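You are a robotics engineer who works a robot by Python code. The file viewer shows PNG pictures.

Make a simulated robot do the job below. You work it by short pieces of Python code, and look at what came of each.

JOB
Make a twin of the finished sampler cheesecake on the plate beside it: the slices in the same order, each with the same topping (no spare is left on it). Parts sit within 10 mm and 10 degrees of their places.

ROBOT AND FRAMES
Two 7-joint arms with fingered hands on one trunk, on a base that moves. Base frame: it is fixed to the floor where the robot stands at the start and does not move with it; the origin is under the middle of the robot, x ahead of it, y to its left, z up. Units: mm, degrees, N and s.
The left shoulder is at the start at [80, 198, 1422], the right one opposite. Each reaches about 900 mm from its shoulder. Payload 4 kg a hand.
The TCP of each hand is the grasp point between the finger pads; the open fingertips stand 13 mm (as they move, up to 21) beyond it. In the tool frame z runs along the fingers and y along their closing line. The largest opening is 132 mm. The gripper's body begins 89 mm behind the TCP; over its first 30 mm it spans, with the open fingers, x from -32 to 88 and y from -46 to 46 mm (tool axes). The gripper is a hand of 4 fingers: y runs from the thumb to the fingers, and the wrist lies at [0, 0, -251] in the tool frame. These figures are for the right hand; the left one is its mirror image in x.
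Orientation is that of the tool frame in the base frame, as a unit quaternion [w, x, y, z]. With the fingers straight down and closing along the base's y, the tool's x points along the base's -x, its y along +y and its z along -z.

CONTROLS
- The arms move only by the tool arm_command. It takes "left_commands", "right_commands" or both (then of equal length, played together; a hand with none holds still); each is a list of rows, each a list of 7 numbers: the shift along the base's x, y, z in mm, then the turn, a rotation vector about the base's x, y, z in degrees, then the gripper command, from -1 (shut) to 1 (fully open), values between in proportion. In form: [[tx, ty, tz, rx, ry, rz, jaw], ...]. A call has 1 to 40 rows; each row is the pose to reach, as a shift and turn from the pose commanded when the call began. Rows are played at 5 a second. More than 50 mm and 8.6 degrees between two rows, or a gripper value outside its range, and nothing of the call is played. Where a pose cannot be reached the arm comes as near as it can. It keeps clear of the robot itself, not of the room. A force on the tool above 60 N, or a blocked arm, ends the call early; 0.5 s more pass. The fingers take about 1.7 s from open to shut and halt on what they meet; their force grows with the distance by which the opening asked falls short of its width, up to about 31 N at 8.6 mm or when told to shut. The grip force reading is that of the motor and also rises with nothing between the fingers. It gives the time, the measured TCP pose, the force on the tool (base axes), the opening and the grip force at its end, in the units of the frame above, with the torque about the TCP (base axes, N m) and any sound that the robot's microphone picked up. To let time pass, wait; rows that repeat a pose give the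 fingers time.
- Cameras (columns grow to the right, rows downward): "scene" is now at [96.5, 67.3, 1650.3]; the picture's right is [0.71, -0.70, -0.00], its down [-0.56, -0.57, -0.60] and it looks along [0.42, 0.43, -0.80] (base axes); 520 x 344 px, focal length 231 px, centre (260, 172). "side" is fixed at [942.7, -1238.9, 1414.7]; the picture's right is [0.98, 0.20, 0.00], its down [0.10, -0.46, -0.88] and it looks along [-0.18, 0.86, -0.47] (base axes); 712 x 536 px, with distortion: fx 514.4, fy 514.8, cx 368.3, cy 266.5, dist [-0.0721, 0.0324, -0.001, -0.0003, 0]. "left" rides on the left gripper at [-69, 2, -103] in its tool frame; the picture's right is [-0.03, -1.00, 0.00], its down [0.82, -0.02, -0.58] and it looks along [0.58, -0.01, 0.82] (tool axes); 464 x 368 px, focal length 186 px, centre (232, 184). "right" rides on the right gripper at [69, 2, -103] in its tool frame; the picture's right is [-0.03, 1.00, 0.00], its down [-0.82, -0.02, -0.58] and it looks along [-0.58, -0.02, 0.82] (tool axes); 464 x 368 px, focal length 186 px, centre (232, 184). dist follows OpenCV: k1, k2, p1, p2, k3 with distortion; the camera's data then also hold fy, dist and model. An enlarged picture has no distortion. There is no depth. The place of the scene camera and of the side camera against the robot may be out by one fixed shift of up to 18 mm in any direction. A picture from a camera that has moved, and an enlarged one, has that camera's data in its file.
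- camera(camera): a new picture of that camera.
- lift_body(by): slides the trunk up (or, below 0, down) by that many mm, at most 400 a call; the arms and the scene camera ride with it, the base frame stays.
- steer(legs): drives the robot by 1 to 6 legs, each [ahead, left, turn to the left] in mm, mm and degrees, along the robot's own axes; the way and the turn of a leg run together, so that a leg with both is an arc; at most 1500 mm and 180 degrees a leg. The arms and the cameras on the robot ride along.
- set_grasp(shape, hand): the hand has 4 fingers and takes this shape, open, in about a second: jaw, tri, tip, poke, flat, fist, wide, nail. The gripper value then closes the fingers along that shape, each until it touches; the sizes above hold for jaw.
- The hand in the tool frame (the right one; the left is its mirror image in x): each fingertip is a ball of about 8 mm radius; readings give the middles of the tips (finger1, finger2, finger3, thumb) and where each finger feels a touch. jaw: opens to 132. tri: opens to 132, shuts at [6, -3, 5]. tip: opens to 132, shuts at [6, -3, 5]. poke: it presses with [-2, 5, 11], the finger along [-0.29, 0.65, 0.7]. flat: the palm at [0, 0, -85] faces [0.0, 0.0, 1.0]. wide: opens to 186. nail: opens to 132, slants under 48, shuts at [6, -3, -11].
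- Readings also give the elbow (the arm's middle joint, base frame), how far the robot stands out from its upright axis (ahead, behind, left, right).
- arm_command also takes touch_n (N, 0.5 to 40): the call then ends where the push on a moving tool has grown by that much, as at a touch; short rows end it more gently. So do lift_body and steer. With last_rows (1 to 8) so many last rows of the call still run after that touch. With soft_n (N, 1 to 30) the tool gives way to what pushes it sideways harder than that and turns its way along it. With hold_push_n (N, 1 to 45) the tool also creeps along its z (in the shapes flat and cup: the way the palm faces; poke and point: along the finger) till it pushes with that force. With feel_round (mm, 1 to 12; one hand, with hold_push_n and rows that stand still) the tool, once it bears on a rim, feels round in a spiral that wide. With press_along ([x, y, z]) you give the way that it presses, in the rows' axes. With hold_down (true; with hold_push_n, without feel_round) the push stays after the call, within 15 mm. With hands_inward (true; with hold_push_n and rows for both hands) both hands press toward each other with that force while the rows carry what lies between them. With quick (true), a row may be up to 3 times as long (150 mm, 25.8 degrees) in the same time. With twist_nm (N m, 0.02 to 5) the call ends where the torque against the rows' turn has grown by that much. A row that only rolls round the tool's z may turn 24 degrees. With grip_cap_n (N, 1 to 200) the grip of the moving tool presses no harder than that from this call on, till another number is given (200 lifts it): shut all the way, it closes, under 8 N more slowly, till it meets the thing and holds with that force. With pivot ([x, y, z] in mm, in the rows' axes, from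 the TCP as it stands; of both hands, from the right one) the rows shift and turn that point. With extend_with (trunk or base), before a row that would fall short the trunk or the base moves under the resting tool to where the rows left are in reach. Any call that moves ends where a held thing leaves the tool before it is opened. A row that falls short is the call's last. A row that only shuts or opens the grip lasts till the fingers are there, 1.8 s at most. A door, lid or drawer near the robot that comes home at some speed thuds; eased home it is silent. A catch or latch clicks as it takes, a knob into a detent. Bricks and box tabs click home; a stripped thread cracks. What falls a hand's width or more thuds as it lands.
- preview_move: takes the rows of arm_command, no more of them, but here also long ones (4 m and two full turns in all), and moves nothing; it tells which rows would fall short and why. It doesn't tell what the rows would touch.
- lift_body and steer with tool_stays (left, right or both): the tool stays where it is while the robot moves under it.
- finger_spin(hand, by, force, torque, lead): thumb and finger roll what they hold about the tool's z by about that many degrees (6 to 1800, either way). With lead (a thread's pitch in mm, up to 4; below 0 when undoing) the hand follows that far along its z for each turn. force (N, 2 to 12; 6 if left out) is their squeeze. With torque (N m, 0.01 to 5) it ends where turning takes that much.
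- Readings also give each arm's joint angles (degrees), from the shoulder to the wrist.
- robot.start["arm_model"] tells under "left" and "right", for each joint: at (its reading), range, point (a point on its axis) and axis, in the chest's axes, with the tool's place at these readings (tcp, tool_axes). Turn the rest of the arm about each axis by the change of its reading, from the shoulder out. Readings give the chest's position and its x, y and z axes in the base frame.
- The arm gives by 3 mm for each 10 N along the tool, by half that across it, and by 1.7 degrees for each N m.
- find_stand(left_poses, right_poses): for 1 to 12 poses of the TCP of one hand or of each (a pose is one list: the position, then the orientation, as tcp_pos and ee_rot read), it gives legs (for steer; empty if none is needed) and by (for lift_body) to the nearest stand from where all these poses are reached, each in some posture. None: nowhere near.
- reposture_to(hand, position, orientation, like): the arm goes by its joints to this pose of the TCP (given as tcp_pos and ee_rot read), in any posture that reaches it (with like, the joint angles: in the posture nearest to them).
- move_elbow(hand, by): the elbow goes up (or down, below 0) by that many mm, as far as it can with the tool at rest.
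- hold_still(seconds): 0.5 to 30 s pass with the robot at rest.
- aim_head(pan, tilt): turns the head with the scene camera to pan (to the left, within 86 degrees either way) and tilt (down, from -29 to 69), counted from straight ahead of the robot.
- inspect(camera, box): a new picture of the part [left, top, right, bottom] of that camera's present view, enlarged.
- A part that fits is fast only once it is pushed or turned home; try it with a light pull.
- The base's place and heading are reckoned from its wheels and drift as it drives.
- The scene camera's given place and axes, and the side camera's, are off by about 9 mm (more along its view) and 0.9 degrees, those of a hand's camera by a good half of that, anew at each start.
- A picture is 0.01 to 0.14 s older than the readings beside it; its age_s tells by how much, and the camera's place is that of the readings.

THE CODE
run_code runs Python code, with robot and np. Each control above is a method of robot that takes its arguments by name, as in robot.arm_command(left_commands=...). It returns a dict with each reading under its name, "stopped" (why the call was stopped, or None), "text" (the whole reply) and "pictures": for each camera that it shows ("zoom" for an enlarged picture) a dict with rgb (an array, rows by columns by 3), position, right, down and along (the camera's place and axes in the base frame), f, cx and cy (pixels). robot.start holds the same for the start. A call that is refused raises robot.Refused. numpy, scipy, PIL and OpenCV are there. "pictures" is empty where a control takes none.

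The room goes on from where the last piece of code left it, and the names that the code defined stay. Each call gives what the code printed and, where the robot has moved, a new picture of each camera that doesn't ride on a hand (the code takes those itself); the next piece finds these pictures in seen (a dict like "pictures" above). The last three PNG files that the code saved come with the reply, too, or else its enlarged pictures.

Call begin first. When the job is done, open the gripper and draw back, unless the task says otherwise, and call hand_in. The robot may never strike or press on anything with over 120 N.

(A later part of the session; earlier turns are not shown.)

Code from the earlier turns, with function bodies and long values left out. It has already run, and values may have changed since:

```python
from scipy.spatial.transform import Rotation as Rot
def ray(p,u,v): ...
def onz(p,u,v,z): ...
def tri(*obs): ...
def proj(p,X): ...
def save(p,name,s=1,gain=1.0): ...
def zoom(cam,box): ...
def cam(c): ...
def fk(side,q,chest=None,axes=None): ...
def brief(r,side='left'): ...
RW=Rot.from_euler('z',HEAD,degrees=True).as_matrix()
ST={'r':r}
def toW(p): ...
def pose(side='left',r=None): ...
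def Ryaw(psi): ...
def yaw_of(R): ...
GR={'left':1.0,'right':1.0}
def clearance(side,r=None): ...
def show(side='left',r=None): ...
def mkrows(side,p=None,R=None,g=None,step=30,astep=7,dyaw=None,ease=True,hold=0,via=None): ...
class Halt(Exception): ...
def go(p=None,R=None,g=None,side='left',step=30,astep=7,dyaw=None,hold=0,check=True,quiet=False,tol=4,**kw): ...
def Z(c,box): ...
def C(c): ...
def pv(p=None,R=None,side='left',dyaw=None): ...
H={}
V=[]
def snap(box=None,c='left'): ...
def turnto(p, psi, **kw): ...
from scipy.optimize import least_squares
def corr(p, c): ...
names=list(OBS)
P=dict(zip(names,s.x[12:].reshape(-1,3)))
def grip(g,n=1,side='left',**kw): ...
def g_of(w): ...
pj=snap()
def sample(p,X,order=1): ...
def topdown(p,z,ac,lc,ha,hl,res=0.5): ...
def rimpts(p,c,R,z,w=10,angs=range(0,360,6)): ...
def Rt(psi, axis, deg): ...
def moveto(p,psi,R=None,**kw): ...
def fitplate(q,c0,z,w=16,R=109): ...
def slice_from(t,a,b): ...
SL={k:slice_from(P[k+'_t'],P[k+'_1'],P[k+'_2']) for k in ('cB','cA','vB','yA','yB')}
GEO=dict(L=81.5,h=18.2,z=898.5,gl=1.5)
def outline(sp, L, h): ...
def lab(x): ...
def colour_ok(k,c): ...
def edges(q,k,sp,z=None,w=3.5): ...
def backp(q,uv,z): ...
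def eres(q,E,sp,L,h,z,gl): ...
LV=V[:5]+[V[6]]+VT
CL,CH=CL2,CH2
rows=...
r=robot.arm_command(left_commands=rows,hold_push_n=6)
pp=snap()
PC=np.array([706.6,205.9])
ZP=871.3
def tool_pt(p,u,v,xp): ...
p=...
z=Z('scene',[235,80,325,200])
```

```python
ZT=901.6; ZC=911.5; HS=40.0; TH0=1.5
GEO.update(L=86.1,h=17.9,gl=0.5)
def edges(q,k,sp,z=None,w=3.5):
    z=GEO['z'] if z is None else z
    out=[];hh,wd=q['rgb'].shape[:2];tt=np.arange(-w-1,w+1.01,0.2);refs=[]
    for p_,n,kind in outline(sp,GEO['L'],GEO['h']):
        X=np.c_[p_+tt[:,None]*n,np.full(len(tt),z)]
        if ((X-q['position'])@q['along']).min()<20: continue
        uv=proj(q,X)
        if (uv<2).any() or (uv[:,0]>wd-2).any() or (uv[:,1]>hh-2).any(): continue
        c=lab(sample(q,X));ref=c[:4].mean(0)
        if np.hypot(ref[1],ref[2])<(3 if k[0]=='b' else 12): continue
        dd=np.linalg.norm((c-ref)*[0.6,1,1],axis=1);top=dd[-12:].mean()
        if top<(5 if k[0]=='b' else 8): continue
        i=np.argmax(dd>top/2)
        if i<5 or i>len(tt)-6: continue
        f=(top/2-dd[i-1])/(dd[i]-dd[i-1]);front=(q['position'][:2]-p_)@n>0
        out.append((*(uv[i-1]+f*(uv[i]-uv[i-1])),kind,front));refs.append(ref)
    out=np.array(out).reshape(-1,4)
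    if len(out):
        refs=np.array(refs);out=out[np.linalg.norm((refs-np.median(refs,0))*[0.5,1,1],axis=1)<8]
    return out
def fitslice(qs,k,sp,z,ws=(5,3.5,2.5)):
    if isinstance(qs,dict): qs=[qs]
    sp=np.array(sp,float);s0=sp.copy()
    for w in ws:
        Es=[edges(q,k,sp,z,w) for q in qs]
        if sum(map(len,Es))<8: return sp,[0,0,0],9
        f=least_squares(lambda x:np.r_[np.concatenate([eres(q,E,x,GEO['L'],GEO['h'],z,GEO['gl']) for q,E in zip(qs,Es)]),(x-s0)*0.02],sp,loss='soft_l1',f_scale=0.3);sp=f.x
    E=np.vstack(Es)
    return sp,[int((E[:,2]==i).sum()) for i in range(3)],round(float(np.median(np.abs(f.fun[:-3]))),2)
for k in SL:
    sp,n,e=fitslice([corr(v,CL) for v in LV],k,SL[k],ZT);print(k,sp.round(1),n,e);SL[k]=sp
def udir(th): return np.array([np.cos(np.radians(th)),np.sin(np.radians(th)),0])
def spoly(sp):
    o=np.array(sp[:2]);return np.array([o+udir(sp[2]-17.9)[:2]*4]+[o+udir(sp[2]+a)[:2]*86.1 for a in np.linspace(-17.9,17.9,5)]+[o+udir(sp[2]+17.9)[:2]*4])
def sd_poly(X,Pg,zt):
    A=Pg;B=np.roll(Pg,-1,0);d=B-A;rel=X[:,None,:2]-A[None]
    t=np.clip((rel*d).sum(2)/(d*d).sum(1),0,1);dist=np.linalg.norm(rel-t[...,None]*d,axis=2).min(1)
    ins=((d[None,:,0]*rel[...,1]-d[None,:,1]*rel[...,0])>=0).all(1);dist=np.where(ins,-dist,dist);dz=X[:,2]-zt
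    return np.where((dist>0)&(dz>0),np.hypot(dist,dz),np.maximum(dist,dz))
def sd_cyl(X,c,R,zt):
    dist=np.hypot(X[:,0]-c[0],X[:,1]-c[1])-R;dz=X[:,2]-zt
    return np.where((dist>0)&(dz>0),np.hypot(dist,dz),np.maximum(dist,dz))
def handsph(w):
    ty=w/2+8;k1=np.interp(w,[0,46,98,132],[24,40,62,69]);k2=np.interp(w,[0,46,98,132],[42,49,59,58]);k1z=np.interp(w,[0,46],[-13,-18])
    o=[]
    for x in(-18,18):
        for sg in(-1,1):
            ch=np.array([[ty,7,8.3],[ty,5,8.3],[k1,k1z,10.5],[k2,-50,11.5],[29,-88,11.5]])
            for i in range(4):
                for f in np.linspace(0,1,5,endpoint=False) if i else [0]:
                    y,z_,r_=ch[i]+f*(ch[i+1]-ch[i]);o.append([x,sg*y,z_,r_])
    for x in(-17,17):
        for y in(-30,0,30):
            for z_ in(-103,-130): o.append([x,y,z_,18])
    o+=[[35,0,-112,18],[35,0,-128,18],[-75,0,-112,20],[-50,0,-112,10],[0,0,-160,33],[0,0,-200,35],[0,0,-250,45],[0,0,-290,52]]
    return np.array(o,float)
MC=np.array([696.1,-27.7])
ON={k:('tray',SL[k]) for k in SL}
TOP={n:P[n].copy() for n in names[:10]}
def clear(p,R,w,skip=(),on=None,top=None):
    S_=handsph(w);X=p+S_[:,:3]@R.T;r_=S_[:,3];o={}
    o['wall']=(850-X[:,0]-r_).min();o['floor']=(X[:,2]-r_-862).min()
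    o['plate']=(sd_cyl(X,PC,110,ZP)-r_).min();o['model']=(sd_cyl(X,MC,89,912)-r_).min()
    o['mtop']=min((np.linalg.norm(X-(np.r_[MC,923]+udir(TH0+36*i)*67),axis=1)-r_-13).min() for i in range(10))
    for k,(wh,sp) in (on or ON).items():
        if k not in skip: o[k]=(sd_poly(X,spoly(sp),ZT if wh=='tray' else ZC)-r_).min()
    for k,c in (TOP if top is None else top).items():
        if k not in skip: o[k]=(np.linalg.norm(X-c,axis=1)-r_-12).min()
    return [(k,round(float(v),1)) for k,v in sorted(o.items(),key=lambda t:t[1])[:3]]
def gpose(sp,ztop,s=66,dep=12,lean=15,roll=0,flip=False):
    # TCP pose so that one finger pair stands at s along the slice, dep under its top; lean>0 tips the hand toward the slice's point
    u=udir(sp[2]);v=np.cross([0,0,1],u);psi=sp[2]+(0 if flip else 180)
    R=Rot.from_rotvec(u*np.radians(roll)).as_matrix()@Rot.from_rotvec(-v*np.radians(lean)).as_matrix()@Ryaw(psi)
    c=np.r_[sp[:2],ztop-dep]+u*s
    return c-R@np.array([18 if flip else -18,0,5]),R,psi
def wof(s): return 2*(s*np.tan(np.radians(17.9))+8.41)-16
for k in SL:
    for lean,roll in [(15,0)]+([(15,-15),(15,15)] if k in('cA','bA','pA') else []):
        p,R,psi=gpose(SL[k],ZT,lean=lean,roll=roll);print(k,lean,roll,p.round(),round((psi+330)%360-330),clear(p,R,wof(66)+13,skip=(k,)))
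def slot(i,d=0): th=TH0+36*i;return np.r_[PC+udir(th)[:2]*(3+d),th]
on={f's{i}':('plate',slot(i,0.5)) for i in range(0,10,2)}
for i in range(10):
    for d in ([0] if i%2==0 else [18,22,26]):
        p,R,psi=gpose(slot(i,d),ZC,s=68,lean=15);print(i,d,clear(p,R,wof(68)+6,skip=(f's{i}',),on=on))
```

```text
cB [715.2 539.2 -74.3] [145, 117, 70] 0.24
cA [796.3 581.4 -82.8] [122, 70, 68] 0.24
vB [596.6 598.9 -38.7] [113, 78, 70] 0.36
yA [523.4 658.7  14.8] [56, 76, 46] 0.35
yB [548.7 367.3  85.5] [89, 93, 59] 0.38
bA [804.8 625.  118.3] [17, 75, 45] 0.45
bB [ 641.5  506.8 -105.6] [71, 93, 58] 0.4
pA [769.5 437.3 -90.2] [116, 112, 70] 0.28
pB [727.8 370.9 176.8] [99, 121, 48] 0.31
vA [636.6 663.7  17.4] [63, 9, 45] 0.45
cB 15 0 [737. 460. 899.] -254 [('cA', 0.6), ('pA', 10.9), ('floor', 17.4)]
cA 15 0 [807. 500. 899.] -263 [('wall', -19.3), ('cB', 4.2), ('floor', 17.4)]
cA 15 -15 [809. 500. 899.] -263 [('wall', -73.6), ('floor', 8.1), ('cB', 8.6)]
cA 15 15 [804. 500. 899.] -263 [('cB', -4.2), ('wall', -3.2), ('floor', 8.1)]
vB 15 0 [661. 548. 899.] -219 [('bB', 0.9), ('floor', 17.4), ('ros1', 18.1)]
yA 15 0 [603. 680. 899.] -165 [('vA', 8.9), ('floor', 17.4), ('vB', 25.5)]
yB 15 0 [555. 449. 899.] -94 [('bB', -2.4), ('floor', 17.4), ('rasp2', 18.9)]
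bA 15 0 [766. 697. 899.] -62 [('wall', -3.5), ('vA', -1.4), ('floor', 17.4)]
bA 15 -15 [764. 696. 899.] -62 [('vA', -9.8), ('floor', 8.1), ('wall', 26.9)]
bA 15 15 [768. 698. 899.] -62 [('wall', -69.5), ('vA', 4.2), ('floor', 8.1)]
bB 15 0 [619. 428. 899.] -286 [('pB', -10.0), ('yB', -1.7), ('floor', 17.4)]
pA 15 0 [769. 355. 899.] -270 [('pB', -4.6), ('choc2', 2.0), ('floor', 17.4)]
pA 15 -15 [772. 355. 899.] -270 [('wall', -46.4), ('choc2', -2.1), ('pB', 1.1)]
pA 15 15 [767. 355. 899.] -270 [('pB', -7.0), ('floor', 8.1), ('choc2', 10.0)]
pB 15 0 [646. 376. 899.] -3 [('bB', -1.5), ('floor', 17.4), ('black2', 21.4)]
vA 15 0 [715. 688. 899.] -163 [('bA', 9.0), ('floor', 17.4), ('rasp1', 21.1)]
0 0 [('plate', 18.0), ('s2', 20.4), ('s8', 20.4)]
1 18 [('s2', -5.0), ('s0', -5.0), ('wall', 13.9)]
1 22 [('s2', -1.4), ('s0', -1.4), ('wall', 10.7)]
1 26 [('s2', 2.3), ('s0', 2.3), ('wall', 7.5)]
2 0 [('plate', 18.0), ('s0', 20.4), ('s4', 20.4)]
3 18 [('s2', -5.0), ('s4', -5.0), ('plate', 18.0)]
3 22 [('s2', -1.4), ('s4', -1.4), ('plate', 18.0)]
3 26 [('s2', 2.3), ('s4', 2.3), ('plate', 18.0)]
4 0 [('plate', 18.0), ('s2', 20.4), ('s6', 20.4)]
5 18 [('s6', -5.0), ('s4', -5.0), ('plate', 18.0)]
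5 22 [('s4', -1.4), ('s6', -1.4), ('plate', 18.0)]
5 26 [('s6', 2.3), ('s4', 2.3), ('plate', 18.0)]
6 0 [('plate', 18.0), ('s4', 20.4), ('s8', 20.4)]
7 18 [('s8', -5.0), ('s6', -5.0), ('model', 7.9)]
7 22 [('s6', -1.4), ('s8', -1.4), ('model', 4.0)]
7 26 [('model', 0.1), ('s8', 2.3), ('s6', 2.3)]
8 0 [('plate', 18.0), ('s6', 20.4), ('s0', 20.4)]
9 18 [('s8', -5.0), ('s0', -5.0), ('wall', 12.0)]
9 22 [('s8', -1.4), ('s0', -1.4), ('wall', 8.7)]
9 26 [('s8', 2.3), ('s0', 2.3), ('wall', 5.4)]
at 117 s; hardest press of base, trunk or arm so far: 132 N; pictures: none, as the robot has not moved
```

```python
print('wall',tri((corr(V[1],CL),173/2,181/2),(corr(V[3],CL),783/2,143/2),(corr(H['tray'],CH),523/2,20/2)))
import itertools
def search(k,i,on,ds,ss,leans,rolls=(0,),deps=(12,)):
    out=[]
    for d,s_,le,ro,de in itertools.product(ds,ss,leans,rolls,deps):
        p,R,_=gpose(SL[k],ZT,s_,de,le,ro);c1=clear(p,R,wof(s_)/np.cos(np.radians(ro))+10,skip=(k,),on=on)[0]
        p,R,_=gpose(slot(i,d),ZC,s_,de,le,ro);c2=clear(p,R,wof(s_)/np.cos(np.radians(ro))+6,skip=(k,),on=on)[0]
        out.append((min(c1[1],c2[1]),d,s_,le,ro,de,c1,c2))
    return sorted(out,key=lambda t:-t[0])
on=dict(ON)
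for k,i in [('vA',4),('bA',2),('yA',8),('cB',0),('bB',6),('vB',9),('yB',3),('pB',7),('pA',1),('cA',5)]:
    o=search(k,i,on,[0] if i%2==0 else [24,28],[56,62] if i%2==0 else [68,72],[10,20,30],[0] if k not in('cA','bA') else [-8,0,10,16],[11])
    print(k,i);[print('   ',t) for t in o[:3]]
    on[k]=('plate',slot(i,0.5))
```

```text
wall (array([855.82991909, 527.27376081, 880.21771574]), [1.2, 1.5, 0.5])
vA 4
    (18.6, 0, 56, 30, 0, 11, ('floor', 18.6), ('plate', 19.2))
    (16.1, 0, 56, 20, 0, 11, ('bA', 16.1), ('plate', 19.0))
    (15.0, 0, 56, 10, 0, 11, ('bA', 15.0), ('plate', 18.9))
bA 2
    (13.7, 0, 62, 10, -8, 11, ('floor', 13.7), ('plate', 14.5))
    (11.3, 0, 56, 10, -8, 11, ('floor', 13.9), ('vA', 11.3))
    (10.8, 0, 62, 20, -8, 11, ('floor', 13.8), ('vA', 10.8))
yA 8
    (18.6, 0, 56, 30, 0, 11, ('floor', 18.6), ('plate', 19.2))
    (18.6, 0, 62, 30, 0, 11, ('floor', 18.6), ('plate', 19.2))
    (18.4, 0, 56, 20, 0, 11, ('floor', 18.4), ('plate', 19.0))
cB 0
    (7.2, 0, 56, 30, 0, 11, ('cA', 7.2), ('bA', 8.4))
    (6.4, 0, 56, 20, 0, 11, ('cA', 6.4), ('yA', 11.8))
    (5.5, 0, 56, 10, 0, 11, ('cA', 5.5), ('yA', 15.0))
bB 6
    (4.4, 0, 56, 30, 0, 11, ('pB', 4.4), ('vA', 8.4))
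    (0.9, 0, 56, 20, 0, 11, ('pB', 0.9), ('vA', 11.8))
    (-0.3, 0, 56, 10, 0, 11, ('pB', -0.3), ('vA', 15.0))
vB 9
    (4.1, 28, 72, 30, 0, 11, ('floor', 18.6), ('wall', 4.1))
    (3.6, 24, 72, 20, 0, 11, ('floor', 18.4), ('cB', 3.6))
    (3.1, 28, 68, 20, 0, 11, ('floor', 18.4), ('yA', 3.1))
yB 3
    (7.1, 28, 72, 20, 0, 11, ('floor', 18.4), ('bA', 7.1))
    (5.8, 24, 72, 10, 0, 11, ('rasp2', 15.4), ('bA', 5.8))
    (5.4, 28, 68, 10, 0, 11, ('rasp2', 15.9), ('bA', 5.4))
pB 7
    (1.6, 24, 68, 10, 0, 11, ('floor', 18.3), ('model', 1.6))
    (0.7, 24, 72, 30, 0, 11, ('wall', 10.4), ('bB', 0.7))
    (0.3, 28, 68, 30, 0, 11, ('wall', 6.4), ('bB', 0.3))
pA 1
    (3.1, 28, 68, 20, 0, 11, ('choc2', 3.3), ('bA', 3.1))
    (3.0, 28, 72, 30, 0, 11, ('choc2', 3.0), ('cB', 4.1))
    (2.8, 24, 72, 20, 0, 11, ('choc2', 2.8), ('bA', 3.6))
cA 5
    (-1.7, 24, 68, 20, 16, 11, ('wall', -1.7), ('vA', -0.9))
    (-1.7, 28, 68, 20, 16, 11, ('wall', -1.7), ('vA', 2.5))
    (-2.2, 28, 68, 30, 16, 11, ('wall', -0.9), ('vA', -2.2))
at 117 s; hardest press of base, trunk or arm so far: 132 N; pictures: none, as the robot has not moved
```

```python
WALL=855
def clear(p,R,w,skip=(),on=None,top=None,n=3):
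    S_=handsph(w);X=p+S_[:,:3]@R.T;r_=S_[:,3];o={}
    o['wall']=(WALL-X[:,0]-r_).min();o['floor']=(X[:,2]-r_-862).min()
    o['plate']=(sd_cyl(X,PC,110,ZP)-r_).min();o['model']=(sd_cyl(X,MC,89,912)-r_).min()
    o['mtop']=min((np.linalg.norm(X-(np.r_[MC,923]+udir(TH0+36*i)*67),axis=1)-r_-13).min() for i in range(10))
    for k,(wh,sp) in (on or ON).items():
        if k not in skip: o[k]=(sd_poly(X,spoly(sp),ZT if wh=='tray' else ZC)-r_).min()
    for k,c in (TOP if top is None else top).items():
        if k not in skip: o[k]=(np.linalg.norm(X-c,axis=1)-r_-12).min()
    return [(k,round(float(v),1)) for k,v in sorted(o.items(),key=lambda t:t[1]) if k not in skip][:n]
on=dict(ON)
for k,i,first in [('pB',7,1),('cB',0,1),('cA',5,1),('bB',2,1),('yA',3,0),('vA',4,0),('bA',6,0),('yB',8,0),('vB',9,0),('pA',1,0)]:
    o=search(k,i,on,[0] if first else [25,28],[56,60] if first else [68,72],[10,20],[0] if k not in('cA','bA') else [-8,0,10,14],[11])
    print(k,i);[print('   ',t) for t in o[:2]]
    on[k]=('plate',slot(i,0.5))
def unwrap(psi,lo=-325): return (psi-lo)%360+lo
k='pB';G=dict(s=57,dep=12,lean=15,roll=0)
p,R,psi=gpose(SL[k],ZT,**G);psi=unwrap(psi);print(p,psi,clear(p,R,wof(57)+12,skip=(k,)))
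moveto(p+[0,0,85],psi,R,g=g_of(wof(57)+14),hold=1)
v=snap();print(SL[k],fitslice(corr(v,CL),k,SL[k],ZT));save(v,'l',2,1.3)
```

```text
pB 7
    (4.4, 0, 56, 20, 0, 11, ('bB', 4.4), ('plate', 19.0))
    (3.2, 0, 60, 20, 0, 11, ('bB', 3.2), ('plate', 19.0))
cB 0
    (6.4, 0, 56, 20, 0, 11, ('cA', 6.4), ('plate', 19.0))
    (5.5, 0, 56, 10, 0, 11, ('cA', 5.5), ('plate', 18.9))
cA 5
    (6.1, 0, 56, 20, 14, 11, ('wall', 6.1), ('plate', 11.8))
    (5.1, 0, 60, 20, 14, 11, ('wall', 5.1), ('plate', 11.5))
bB 2
    (2.8, 0, 56, 20, 0, 11, ('yB', 2.8), ('cB', 11.8))
    (2.1, 0, 60, 20, 0, 11, ('yB', 2.1), ('cB', 14.3))
yA 3
    (5.7, 28, 72, 20, 0, 11, ('vA', 5.7), ('bB', 7.1))
    (5.4, 28, 68, 10, 0, 11, ('vA', 6.5), ('bB', 5.4))
vA 4
    (5.4, 28, 68, 10, 0, 11, ('bA', 6.4), ('cA', 5.4))
    (4.6, 28, 72, 20, 0, 11, ('bA', 4.6), ('yA', 7.1))
bA 6
    (9.6, 28, 72, 10, -8, 11, ('floor', 13.2), ('cA', 9.6))
    (9.5, 28, 72, 10, 0, 11, ('wall', 16.4), ('pB', 9.5))
yB 8
    (2.6, 25, 68, 10, 0, 11, ('rasp2', 15.9), ('pB', 2.6))
    (2.1, 28, 68, 20, 0, 11, ('floor', 18.4), ('model', 2.1))
vB 9
    (7.1, 28, 72, 20, 0, 11, ('floor', 18.4), ('yB', 7.1))
    (5.4, 28, 68, 10, 0, 11, ('ros1', 16.6), ('yB', 5.4))
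pA 1
    (3.2, 28, 68, 10, 0, 11, ('choc2', 3.2), ('bB', 5.4))
    (3.1, 28, 68, 20, 0, 11, ('choc2', 3.3), ('bB', 3.1))
[654.85670209 375.01718162 899.08837194] -3.230785314956961 [('bB', 1.6), ('floor', 17.4), ('black2', 22.6)]
t123.5 left W [654.  374.3 983.2] yaw -3.2 zax [-0.264  0.015 -0.964] F [-0.   0.2  0.2] open 51.4 gf 0.0 q [-10, 3, 86, 1, 50, -132, 146] clr 195 stop None
[727.83310037 370.89783319 176.76921469] (array([727.11999621, 370.58607067, 176.64342055]), [17, 17, 10], 0.12)
at 124 s; hardest press of base, trunk or arm so far: 132 N; pictures: scene, side, l.png
```

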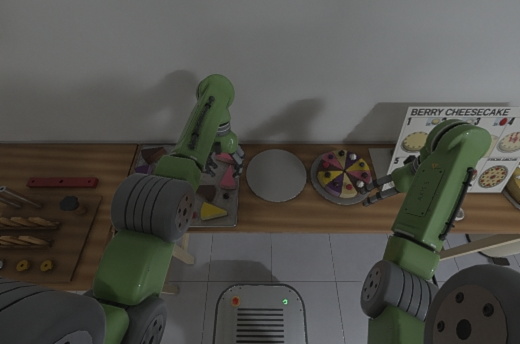

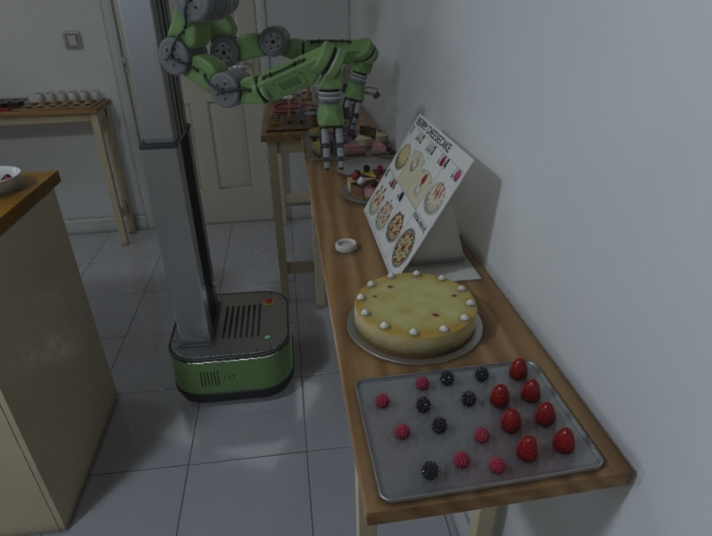

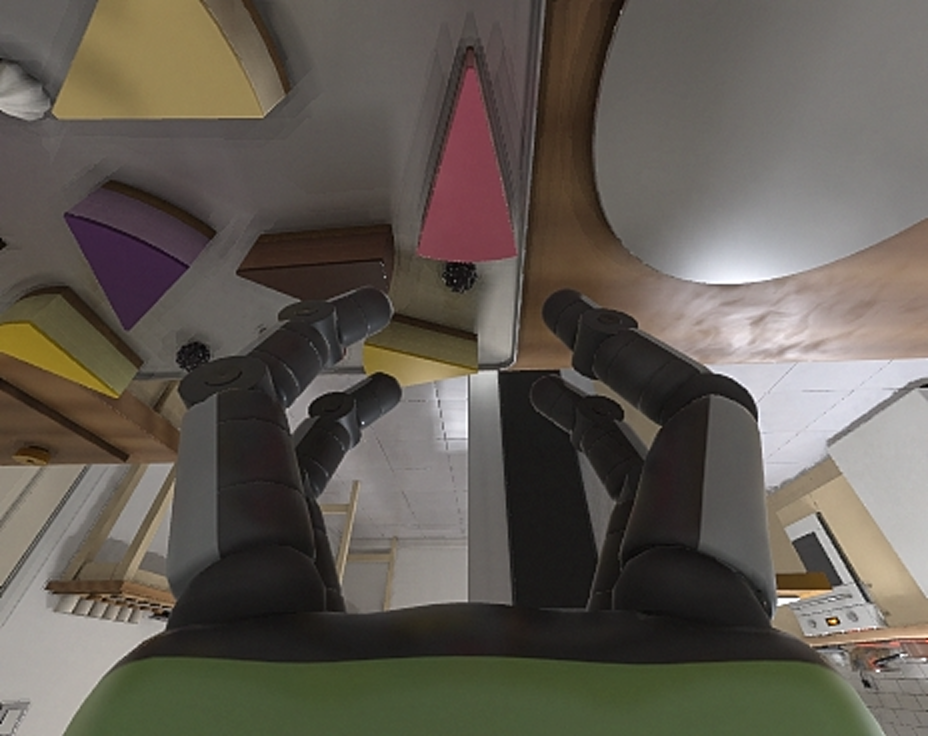

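```python
def fine(p,R,tol=0.8,n=2):
    for _ in range(n):
        p0,Ra=pose()
        if np.linalg.norm(p0-p)<tol and np.degrees(Rot.from_matrix(R@Ra.T).magnitude())<0.5: break
        go(p,R,check=False,quiet=True,hold=1)
SL[k]=fitslice(corr(v,CL),k,SL[k],ZT)[0]
G=dict(s=57,dep=12,lean=18,roll=0)
p,R,psi=gpose(SL[k],ZT,**G)
go(p+[0,0,28],R,g=g_of(wof(57)+11),step=20,hold=1);fine(p+[0,0,28],R);show()
go(p,R,step=5,touch_n=3);fine(p,R);show()
v0=snap();print(fitslice(corr(v0,CL),k,SL[k],ZT))
r=grip(-1,grip_cap_n=5);show();print(r['left_fingertips'])
v1=snap();print(fitslice(corr(v1,CL),k,SL[k],ZT))
save(np.hstack([v0['rgb'],v1['rgb']]),'l',1.5,1.3)
```

```text
t124.9 left W [654.6 375.1 929.5] yaw -3.2 zax [-0.305  0.017 -0.952] F [ 0.  -0.8  0.3] open 48.9 gf 0.2 q [-10, 8, 72, 2, 46, -125, 141] clr 193 stop None
t126.1 left W [653.7 374.1 928.2] yaw -3.3 zax [-0.303  0.019 -0.953] F [-0.4  0.1  0. ] open 48.9 gf 0.1 q [-10, 8, 72, 2, 46, -125, 141] clr 193 stop None
t128.0 left W [655.  374.3 898.8] yaw -3.7 zax [-0.31   0.024 -0.95 ] F [ 0.6 -0.5 -0.5] open 48.9 gf 0.1 q [-10, 10, 66, 4, 43, -121, 138] clr 192 stop None
t128.9 left W [654.8 374.7 900.8] yaw -3.1 zax [-0.302  0.022 -0.953] F [-0.4  0.   0. ] open 48.9 gf 0.2 q [-10, 10, 66, 4, 43, -120, 138] clr 192 stop None
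(array([727.46581204, 371.26184926, 176.80502651]), [17, 12, 5], 0.15)
t130.2 left W [654.4 375.6 898.9] yaw -3.1 zax [-0.302  0.022 -0.953] F [-0.4  0.3  0.3] open 31.7 gf 0.1 q [-10, 10, 66, 4, 43, -120, 138] clr 192 stop None
  >> left_touch: [-, [12.0, 19.3, 0.8], -, [-16.2, -18.8, 6.0]]
[[-18.5, 27.5, 4.8], [18.0, 18.6, 5.0], [18.2, -19.7, 4.5], [-18.1, -26.9, 4.6]]
(array([727.31149554, 372.53139693, 176.39901988]), [17, 14, 6], 0.12)
at 130 s; hardest press of base, trunk or arm so far: 132 N; pictures: scene, side, l.png
```

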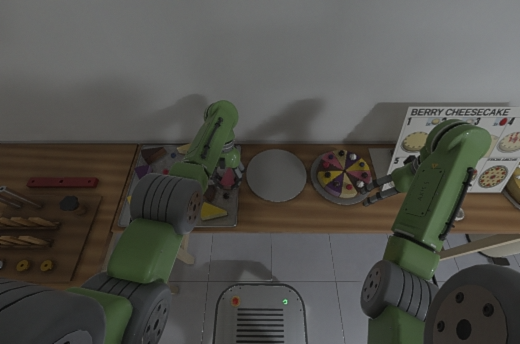

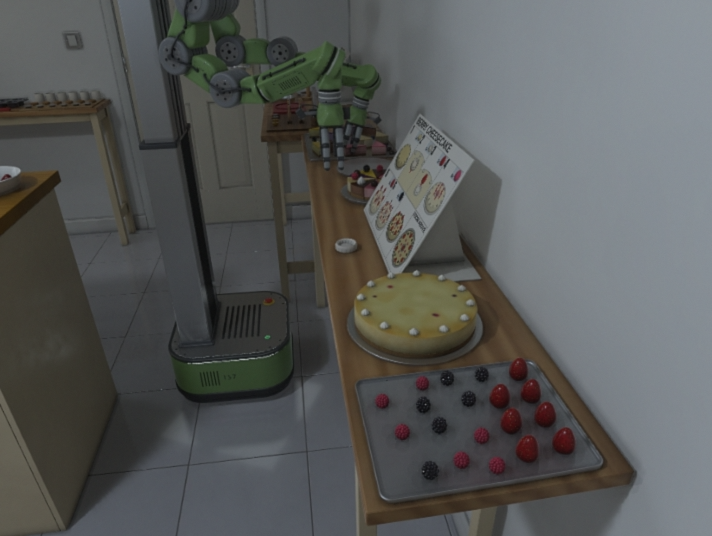

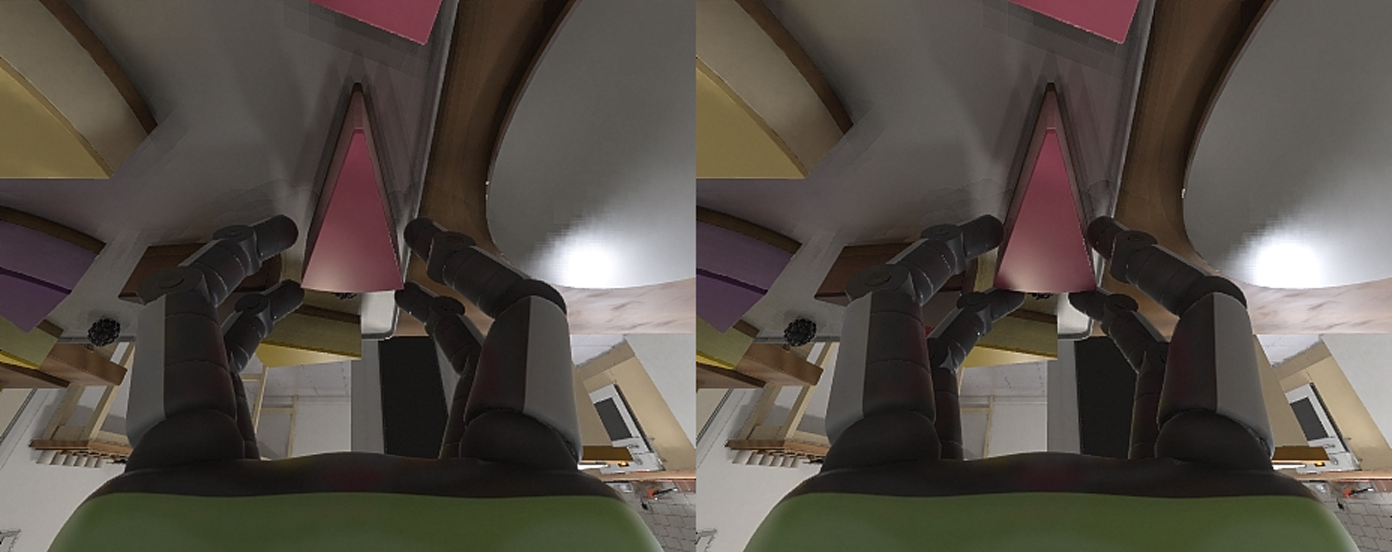

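```python
for _ in range(2):
    r=grip(-1,n=4);show();print(r['left_fingertips'])
v1=snap();print(fitslice(corr(v1,CL),k,SL[k],ZT))
save(snap([130,40,350,250]),'l',1.5,1.3)
```

```text
t131.5 left W [654.6 375.5 898.6] yaw -3.1 zax [-0.302  0.022 -0.953] F [-0.6 -0.2  1.1] open 23.2 gf 3.2 q [-10, 10, 66, 4, 43, -120, 138] clr 192 stop None
  >> left_touch: [[-17.2, 19.4, 5.2], -, -, [-16.7, -18.9, 5.7]]
[[-17.3, 26.4, 4.5], [18.5, 6.3, 5.2], [18.2, -6.9, 5.3], [-17.9, -24.4, 5.4]]
t132.5 left W [654.6 375.5 898.8] yaw -3.0 zax [-0.303  0.02  -0.953] F [-0.1 -0.7 -0.1] open 21.6 gf 3.4 q [-10, 9, 66, 4, 43, -120, 138] clr 192 stop None
  >> left_touch: [[-16.8, 20.5, 6.1], -, -, [-16.8, -19.1, 4.6]]
[[-17.3, 26.4, 4.5], [18.5, 6.3, 5.2], [18.2, -6.9, 5.3], [-19.8, -24.2, 4.9]]
(array([729.74239101, 373.15466818, 176.53613602]), [16, 17, 3], 0.15)
at 133 s; hardest press of base, trunk or arm so far: 132 N; pictures: scene, side, l.png
```

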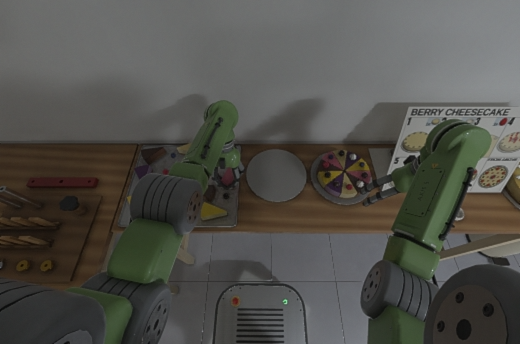

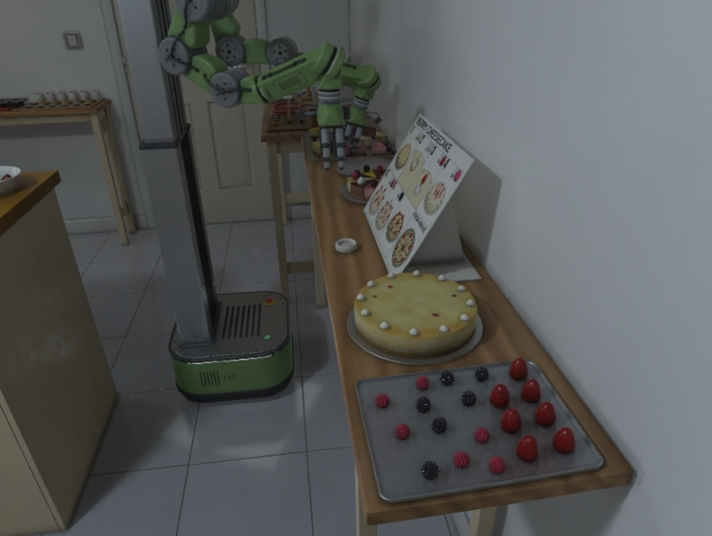

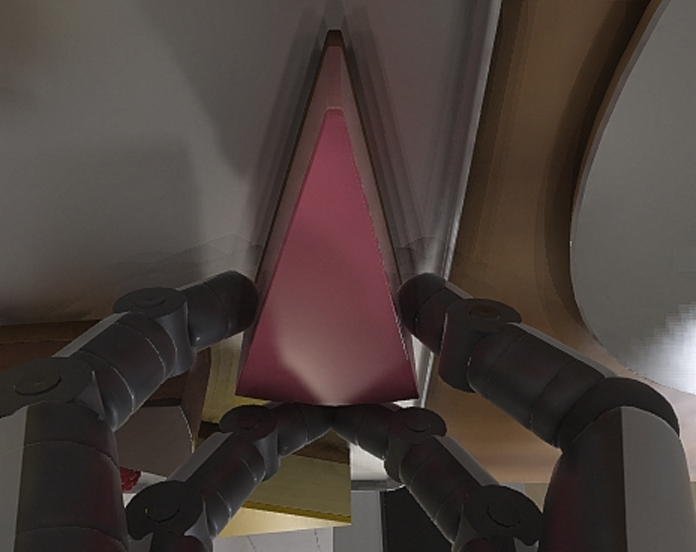

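```python
v1=snap();SP=fitslice(corr(v1,CL),k,SL[k],ZT)[0]
p0,R0_=pose()
go(p0+[0,0,16],step=5);go(p0+[0,0,75],step=15,hold=1)
v2=snap()
def inhand(v,k,sp_ref,z_ref,vref):
    # fit the slice as if the hand still stood where vref was taken
    q=corr(vref,CL);q=dict(q);q['rgb']=v['rgb'];return fitslice(q,k,sp_ref,z_ref)
print(SP,inhand(v2,k,SP,ZT,v1));print(ST['r']['left_fingertips'])
save(np.hstack([v1['rgb'],v2['rgb']]),'l',1.5,1.3)
```

```text
t134.1 left W [655.6 375.2 914.8] yaw -3.0 zax [-0.303  0.02  -0.953] F [ 0.2  0.2 -1.7] open 20.8 gf 5.3 q [-10, 9, 70, 3, 44, -123, 139] clr 192 stop None
  >> left_touch: [[-16.0, 20.2, 5.1], -, -, [-17.1, -18.8, 6.1]]
t135.6 left W [655.1 377.3 973.7] yaw -3.0 zax [-0.303  0.02  -0.953] F [-1.  -0.3 -1.4] open 20.8 gf 5.1 q [-10, 6, 81, 1, 51, -134, 146] clr 194 stop None
  >> left_touch: [[-17.0, 19.5, 6.4], -, -, [-17.1, -18.1, 6.0]]
[729.68305849 373.12982074 176.53637052] (array([729.84778373, 373.47703019, 176.36424713]), [16, 17, 6], 0.34)
[[-17.3, 26.4, 4.5], [18.5, 6.3, 5.2], [17.4, -5.8, 4.7], [-19.1, -24.7, 5.3]]
at 136 s; hardest press of base, trunk or arm so far: 132 N; pictures: scene, side, l.png
```

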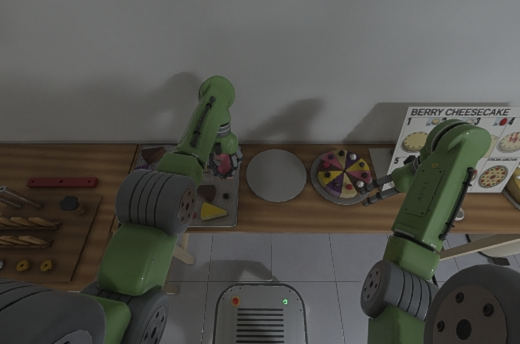

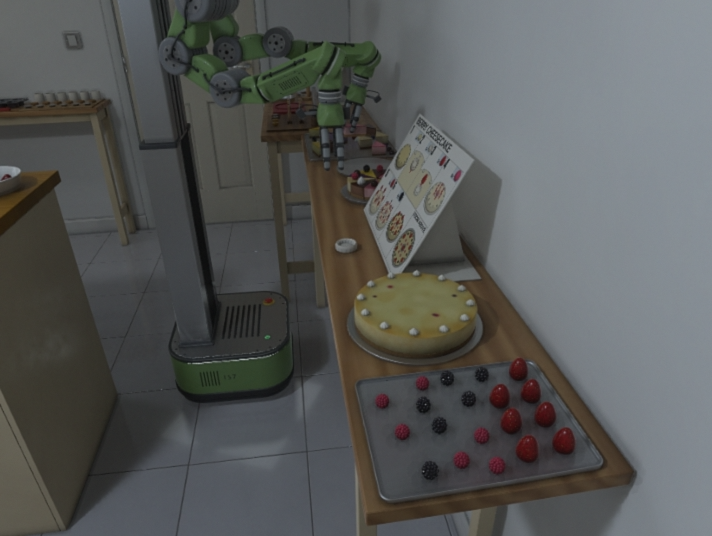

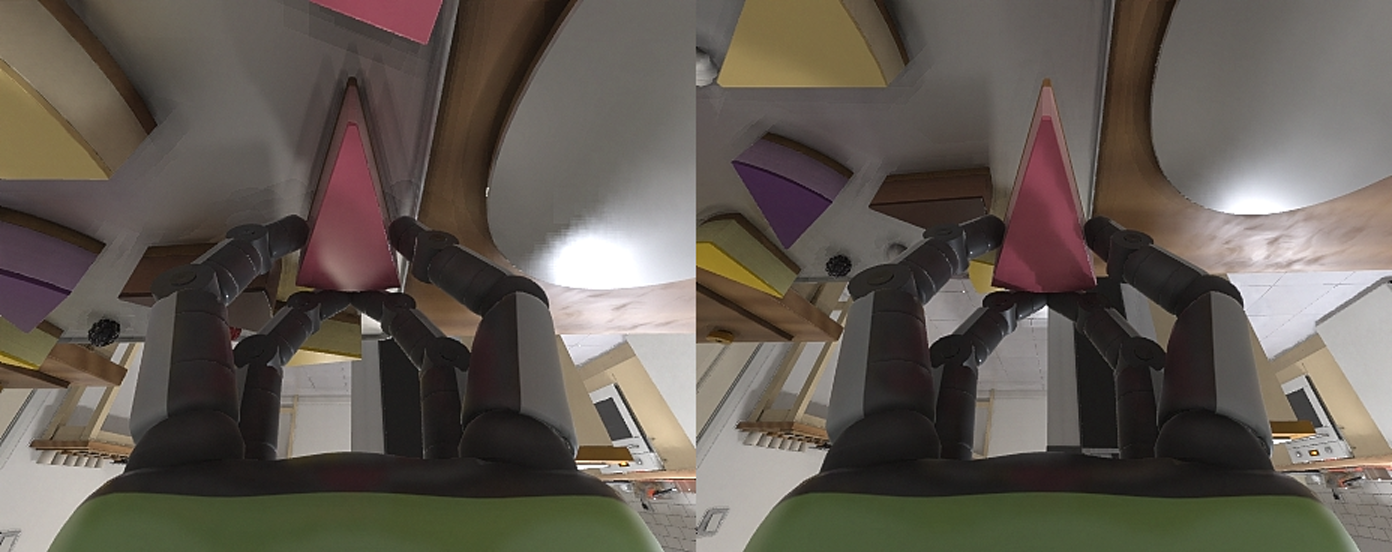

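```python
def carry_pose(vref,sp,z0,tgt,z1):
    Rz=Rot.from_euler('z',tgt[2]-sp[2],degrees=True).as_matrix()
    return np.r_[tgt[:2],z1]+Rz@(vref['tcp']-np.r_[sp[:2],z0]),Rz@vref['R']
def bigturn(p,psi,R,**kw):
    d=psi-ST['yaw'];p0,Ra=pose()
    n=int(np.ceil(abs(d)/240))
    for j in range(1,n):
        Rm=Rot.from_euler('z',d*j/n,degrees=True).as_matrix()@Ra
        moveto(p0+(np.array(p)-p0)*j/n,psi-d+d*j/n,Rm,quiet=True,**kw)
    moveto(p,psi,R,**kw)
tgt=slot(7,0.5);pt,Rtg=carry_pose(v1,SP,ZT,tgt,ZC);psi=unwrap(tgt[2]+180);print(pt,psi)
bigturn([660,290,990],psi,Rtg)
moveto(pt+[0,0,60],psi,Rtg,hold=1)
v3=snap();print(inhand(v3,k,SP,ZT,v1),fitplate(corr(v3,CL),PC,ZP,w=10));save(v3,'l',2,1.3)
```

```text
[686.38398135 129.96072619 908.7       ] -286.5
t145.8 left W [659.9 288.4 991.5] yaw 73.9 zax [-0.092 -0.292 -0.952] F [ 0.5  0.6 -1.7] open 20.8 gf 5.5 q [-12, -5, 62, 50, 72, -138, -125] clr 200 stop None
  >> left_touch: [[-17.7, 20.5, 6.6], -, -, [-16.8, -19.0, 6.0]]
t148.1 left W [687.  128.8 967.7] yaw 73.9 zax [-0.086 -0.29  -0.953] F [ 0.9 -0.5 -1.3] open 21.4 gf 4.7 q [-29, 19, 42, 39, 57, -117, -126] clr 170 stop None
  >> left_touch: [[-17.1, 19.2, 5.0], -, -, [-17.7, -17.8, 6.4]]
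(array([730.05806154, 373.13887156, 176.4388899 ]), [17, 17, 7], 0.34) (array([706.3, 205. , 110.2]), 22, np.float64(0.15))
at 148 s; hardest press of base, trunk or arm so far: 132 N; pictures: scene, side, l.png
```

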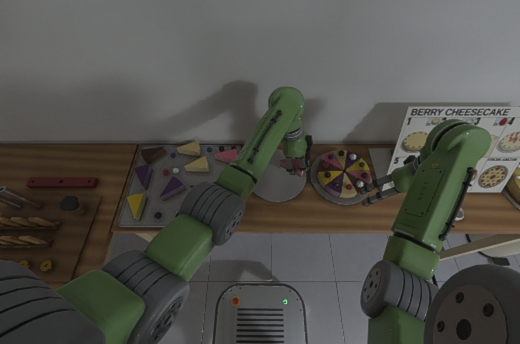

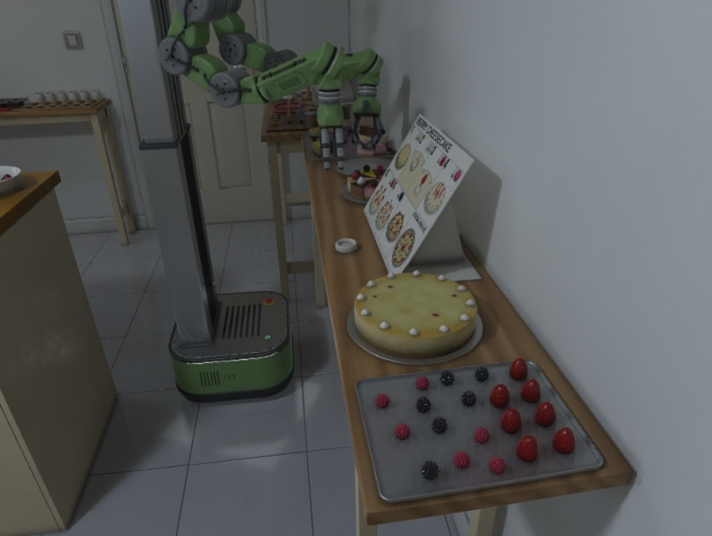

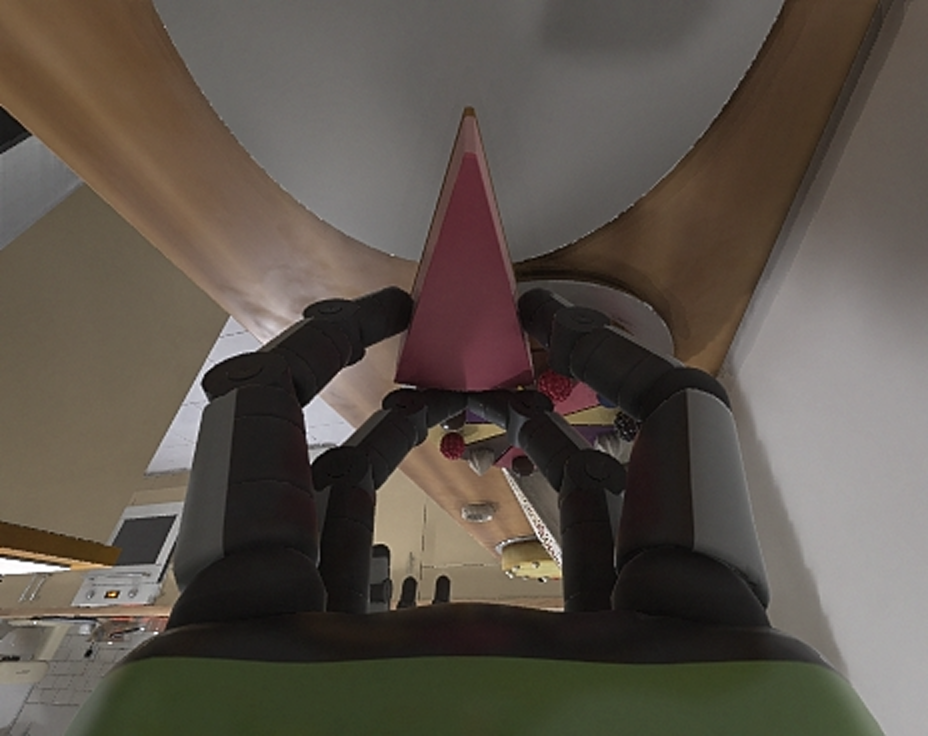

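```python
go(pt+[0,0,8],Rtg,step=15,hold=1);fine(pt+[0,0,8],Rtg);show()
go(pt+[0,0,-1.5],Rtg,step=2.5,touch_n=2.5)
v4=snap();print(tgt,fitslice(corr(v4,CL),k,tgt,ZC))
grip(g_of(wof(57)+9),n=3);show();print(ST['r']['left_fingertips'])
v5=snap();print(fitslice(corr(v5,CL),k,tgt,ZC))
p0,_=pose();go(p0+[0,0,25],step=8);go(p0+[0,0,75],hold=1)
v6=snap();print(fitslice(corr(v6,CL),k,tgt,ZC))
save(np.hstack([v5['rgb'],v6['rgb']]),'l',1.5,1.3)
```

```text
t150.0 left W [684.7 130.7 916.4] yaw 73.9 zax [-0.086 -0.29  -0.953] F [-0.1  0.  -1.3] open 21.8 gf 5.4 q [-29, 21, 34, 38, 52, -108, -132] clr 168 stop None
  >> left_touch: [[-17.1, 19.8, 5.1], -, -, [-15.8, -19.0, 5.6]]
t150.9 left W [686.7 130.1 916.9] yaw 73.9 zax [-0.084 -0.29  -0.953] F [ 0.7  0.1 -0.2] open 21.6 gf 5.2 q [-29, 22, 33, 38, 52, -108, -133] clr 167 stop None
  >> left_touch: [[-16.3, 20.1, 5.5], -, -, [-15.7, -18.2, 6.2]]
t152.6 left W [686.7 129.  908.1] yaw 73.7 zax [-0.095 -0.289 -0.953] F [-0.2 -0.8  0.2] open 21.8 gf 5.4 q [-29, 23, 31, 36, 51, -106, -134] clr 165 stop None
  >> left_touch: [[-17.0, 19.6, 5.3], -, -, [-15.4, -18.8, 4.5]]
[705.60594629 202.54413093 253.5       ] (array([710.69047812, 201.66296503, 251.97118635]), [16, 17, 5], 0.1)
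t154.5 left W [686.7 129.4 907.7] yaw 73.8 zax [-0.095 -0.289 -0.952] F [ 0.2 -0.1  0.1] open 46.9 gf 0.1 q [-28, 23, 31, 36, 51, -106, -134] clr 165 stop None
[[-18.0, 32.3, 4.7], [18.6, 31.3, 4.5], [17.5, -30.6, 4.9], [-18.4, -31.9, 4.7]]
(array([710.11830467, 203.5658727 , 251.30387633]), [17, 17, 10], 0.35)
t156.0 left W [688.5 129.2 933.3] yaw 73.7 zax [-0.095 -0.289 -0.953] F [-0.  -0.9  0.7] open 46.9 gf 0.1 q [-28, 22, 36, 37, 54, -111, -130] clr 167 stop None
t157.3 left W [683.1 129.8 980.8] yaw 73.8 zax [-0.095 -0.289 -0.952] F [-0.6  0.1 -0.2] open 46.9 gf 0.1 q [-29, 19, 44, 38, 58, -120, -124] clr 170 stop None
t157.3 left W [683.1 129.8 980.8] yaw 73.8 zax [-0.095 -0.289 -0.952] F [-0.6  0.1 -0.2] open 46.9 gf 0.1 q [-29, 19, 44, 38, 58, -120, -124] clr 170 stop None
Traceback (most recent call last):
  File "code34", line 7, in <module>
    p0,_=pose();go(p0+[0,0,25],step=8);go(p0+[0,0,75],hold=1)
                                       ~~^^^^^^^^^^^^^^^^^^^^
  File "code9", line 53, in go
    if p is not None and np.linalg.norm(pose(side)[0]-p)>tol: show(side);raise Halt('short')
                                                                         ^^^^^^^^^^^^^^^^^^^
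Halt: short
at 157 s; hardest press of base, trunk or arm so far: 132 N; pictures: scene, side
```

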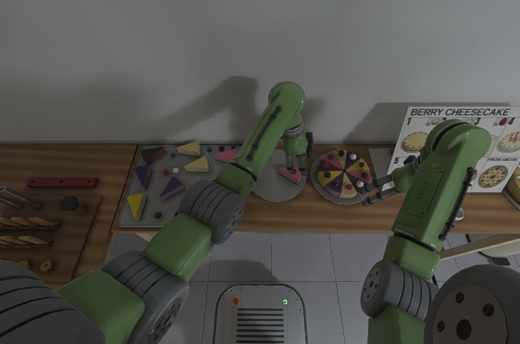

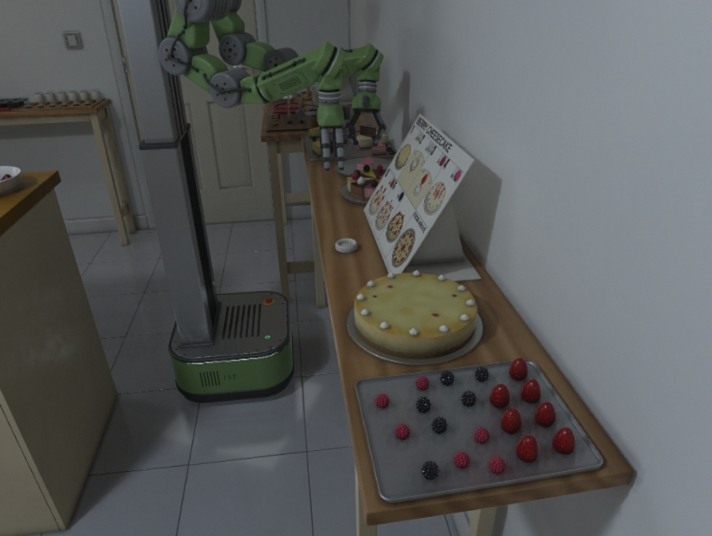

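```python
v6=snap();print(tgt,fitslice(corr(v6,CL),k,tgt,ZC,ws=(6,4,3)),fitplate(corr(v6,CL),PC,ZP,w=10))
h=Z('scene',[240,140,315,210]);print(fitslice(corr(h,CH),k,tgt,ZC,ws=(6,4,3)))
for v in (v1,v3,v4,v5,v6):
    A=np.stack([v['right'],v['down'],v['along']],1)
    print((v['R'].T@(v['position']-v['tcp'])).round(1),np.degrees(Rot.from_matrix(v['R'].T@A).as_rotvec()).round(2))
save(np.vstack([np.hstack([v3['rgb'],v4['rgb']]),np.hstack([v5['rgb'],v6['rgb']])]),'l',1.5,1.3)
```

```text
[705.60594629 202.54413093 253.5       ] (array([710.32932526, 202.23396055, 251.40908037]), [17, 17, 10], 0.06) (array([706.5, 204.9, 109.9]), 21, np.float64(0.15))
(array([708.67100449, 202.38892303, 251.35019126]), [7, 16, 6], 0.08)
[ -70.     2.7 -103.9] [-27.43  27.97 -88.25]
[ -70.1    2.8 -104.3] [-27.25  28.14 -88.3 ]
[ -70.8    0.6 -103.5] [-27.06  28.11 -88.4 ]
[ -70.9    1.9 -103.9] [-27.22  28.07 -88.28]
[ -70.7   -0.5 -104.3] [-27.34  28.2  -88.48]
at 157 s; hardest press of base, trunk or arm so far: 132 N; pictures: l.png
```

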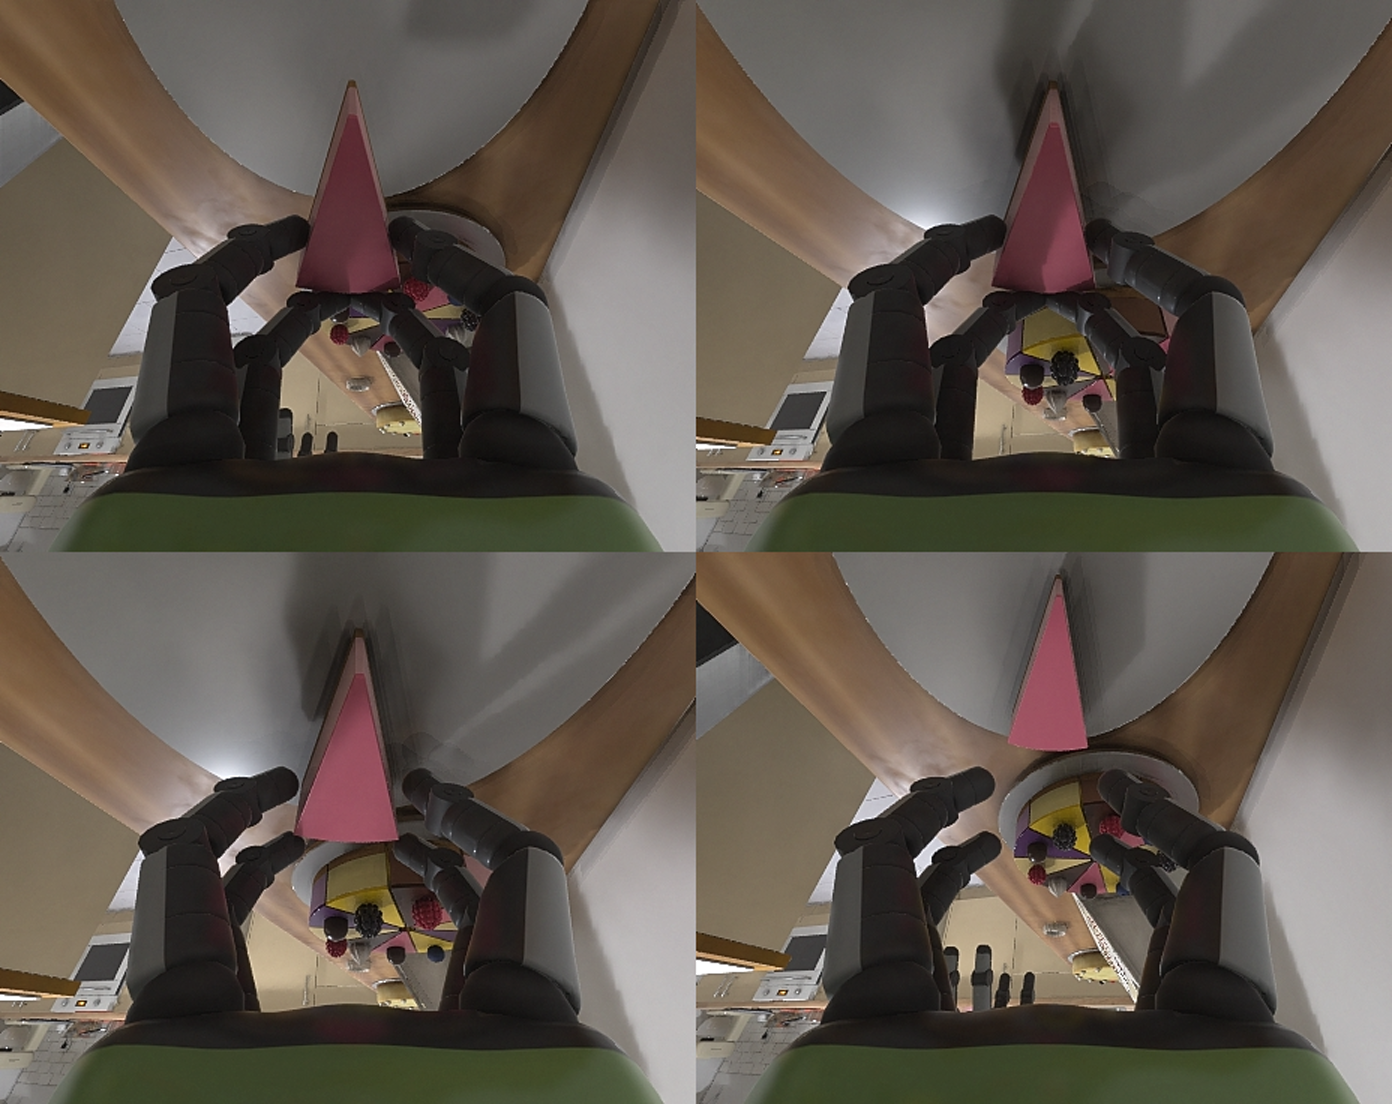

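```python
rr=robot.camera(camera='left');print(list(rr.keys())[:8])
rr=robot.inspect(camera='left',box=[100,0,360,200]);print(list(rr.keys())[:8])
def settle(t=0.5):
    r=robot.hold_still(seconds=t);ST['r']=r;return r
settle();print(pose()[0].round(1))
for d in ([0,0,20],[0,0,-20],[20,0,0],[-20,0,0],[0,20,0],[0,-20,0]):
    p0=pose()[0];go(p0+d,quiet=True,tol=8,step=10);a=[pose()[0]-p0-d]
    for _ in range(3): settle();a.append(pose()[0]-p0-d)
    print(d,[x.round(1).tolist() for x in a])
```

```text
['stopped', 'text', 'taken', 'pictures']
['stopped', 'text', '1.78 times; it has an f, cx and cy of its own', 'pictures']
[682.9 129.6 980.9]
[0, 0, 20] [[3.0, -0.7, -0.4], [2.2, -1.2, 1.4], [2.1, -1.3, 1.4], [2.1, -1.3, 1.4]]
[0, 0, -20] [[-0.4, 0.9, 0.2], [-0.6, 1.0, 0.0], [-0.6, 1.0, 0.0], [-0.6, 1.0, 0.0]]
[20, 0, 0] [[1.2, 1.1, 0.0], [1.2, 1.2, -0.2], [1.1, 1.2, -0.2], [1.2, 1.2, -0.2]]
[-20, 0, 0] [[-0.6, -0.6, -0.5], [-0.1, -0.7, -0.4], [-0.2, -0.6, -0.4], [-0.2, -0.6, -0.3]]
[0, 20, 0] [[0.4, 0.4, -0.5], [0.2, 0.4, -0.6], [0.3, 0.3, -0.7], [0.3, 0.3, -0.7]]
[0, -20, 0] [[0.0, -0.4, 0.0], [0.1, -0.2, 0.1], [-0.0, -0.2, 0.1], [0.1, -0.2, 0.2]]
at 174 s; hardest press of base, trunk or arm so far: 132 N; pictures: scene, side, 209_zoom.png
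```

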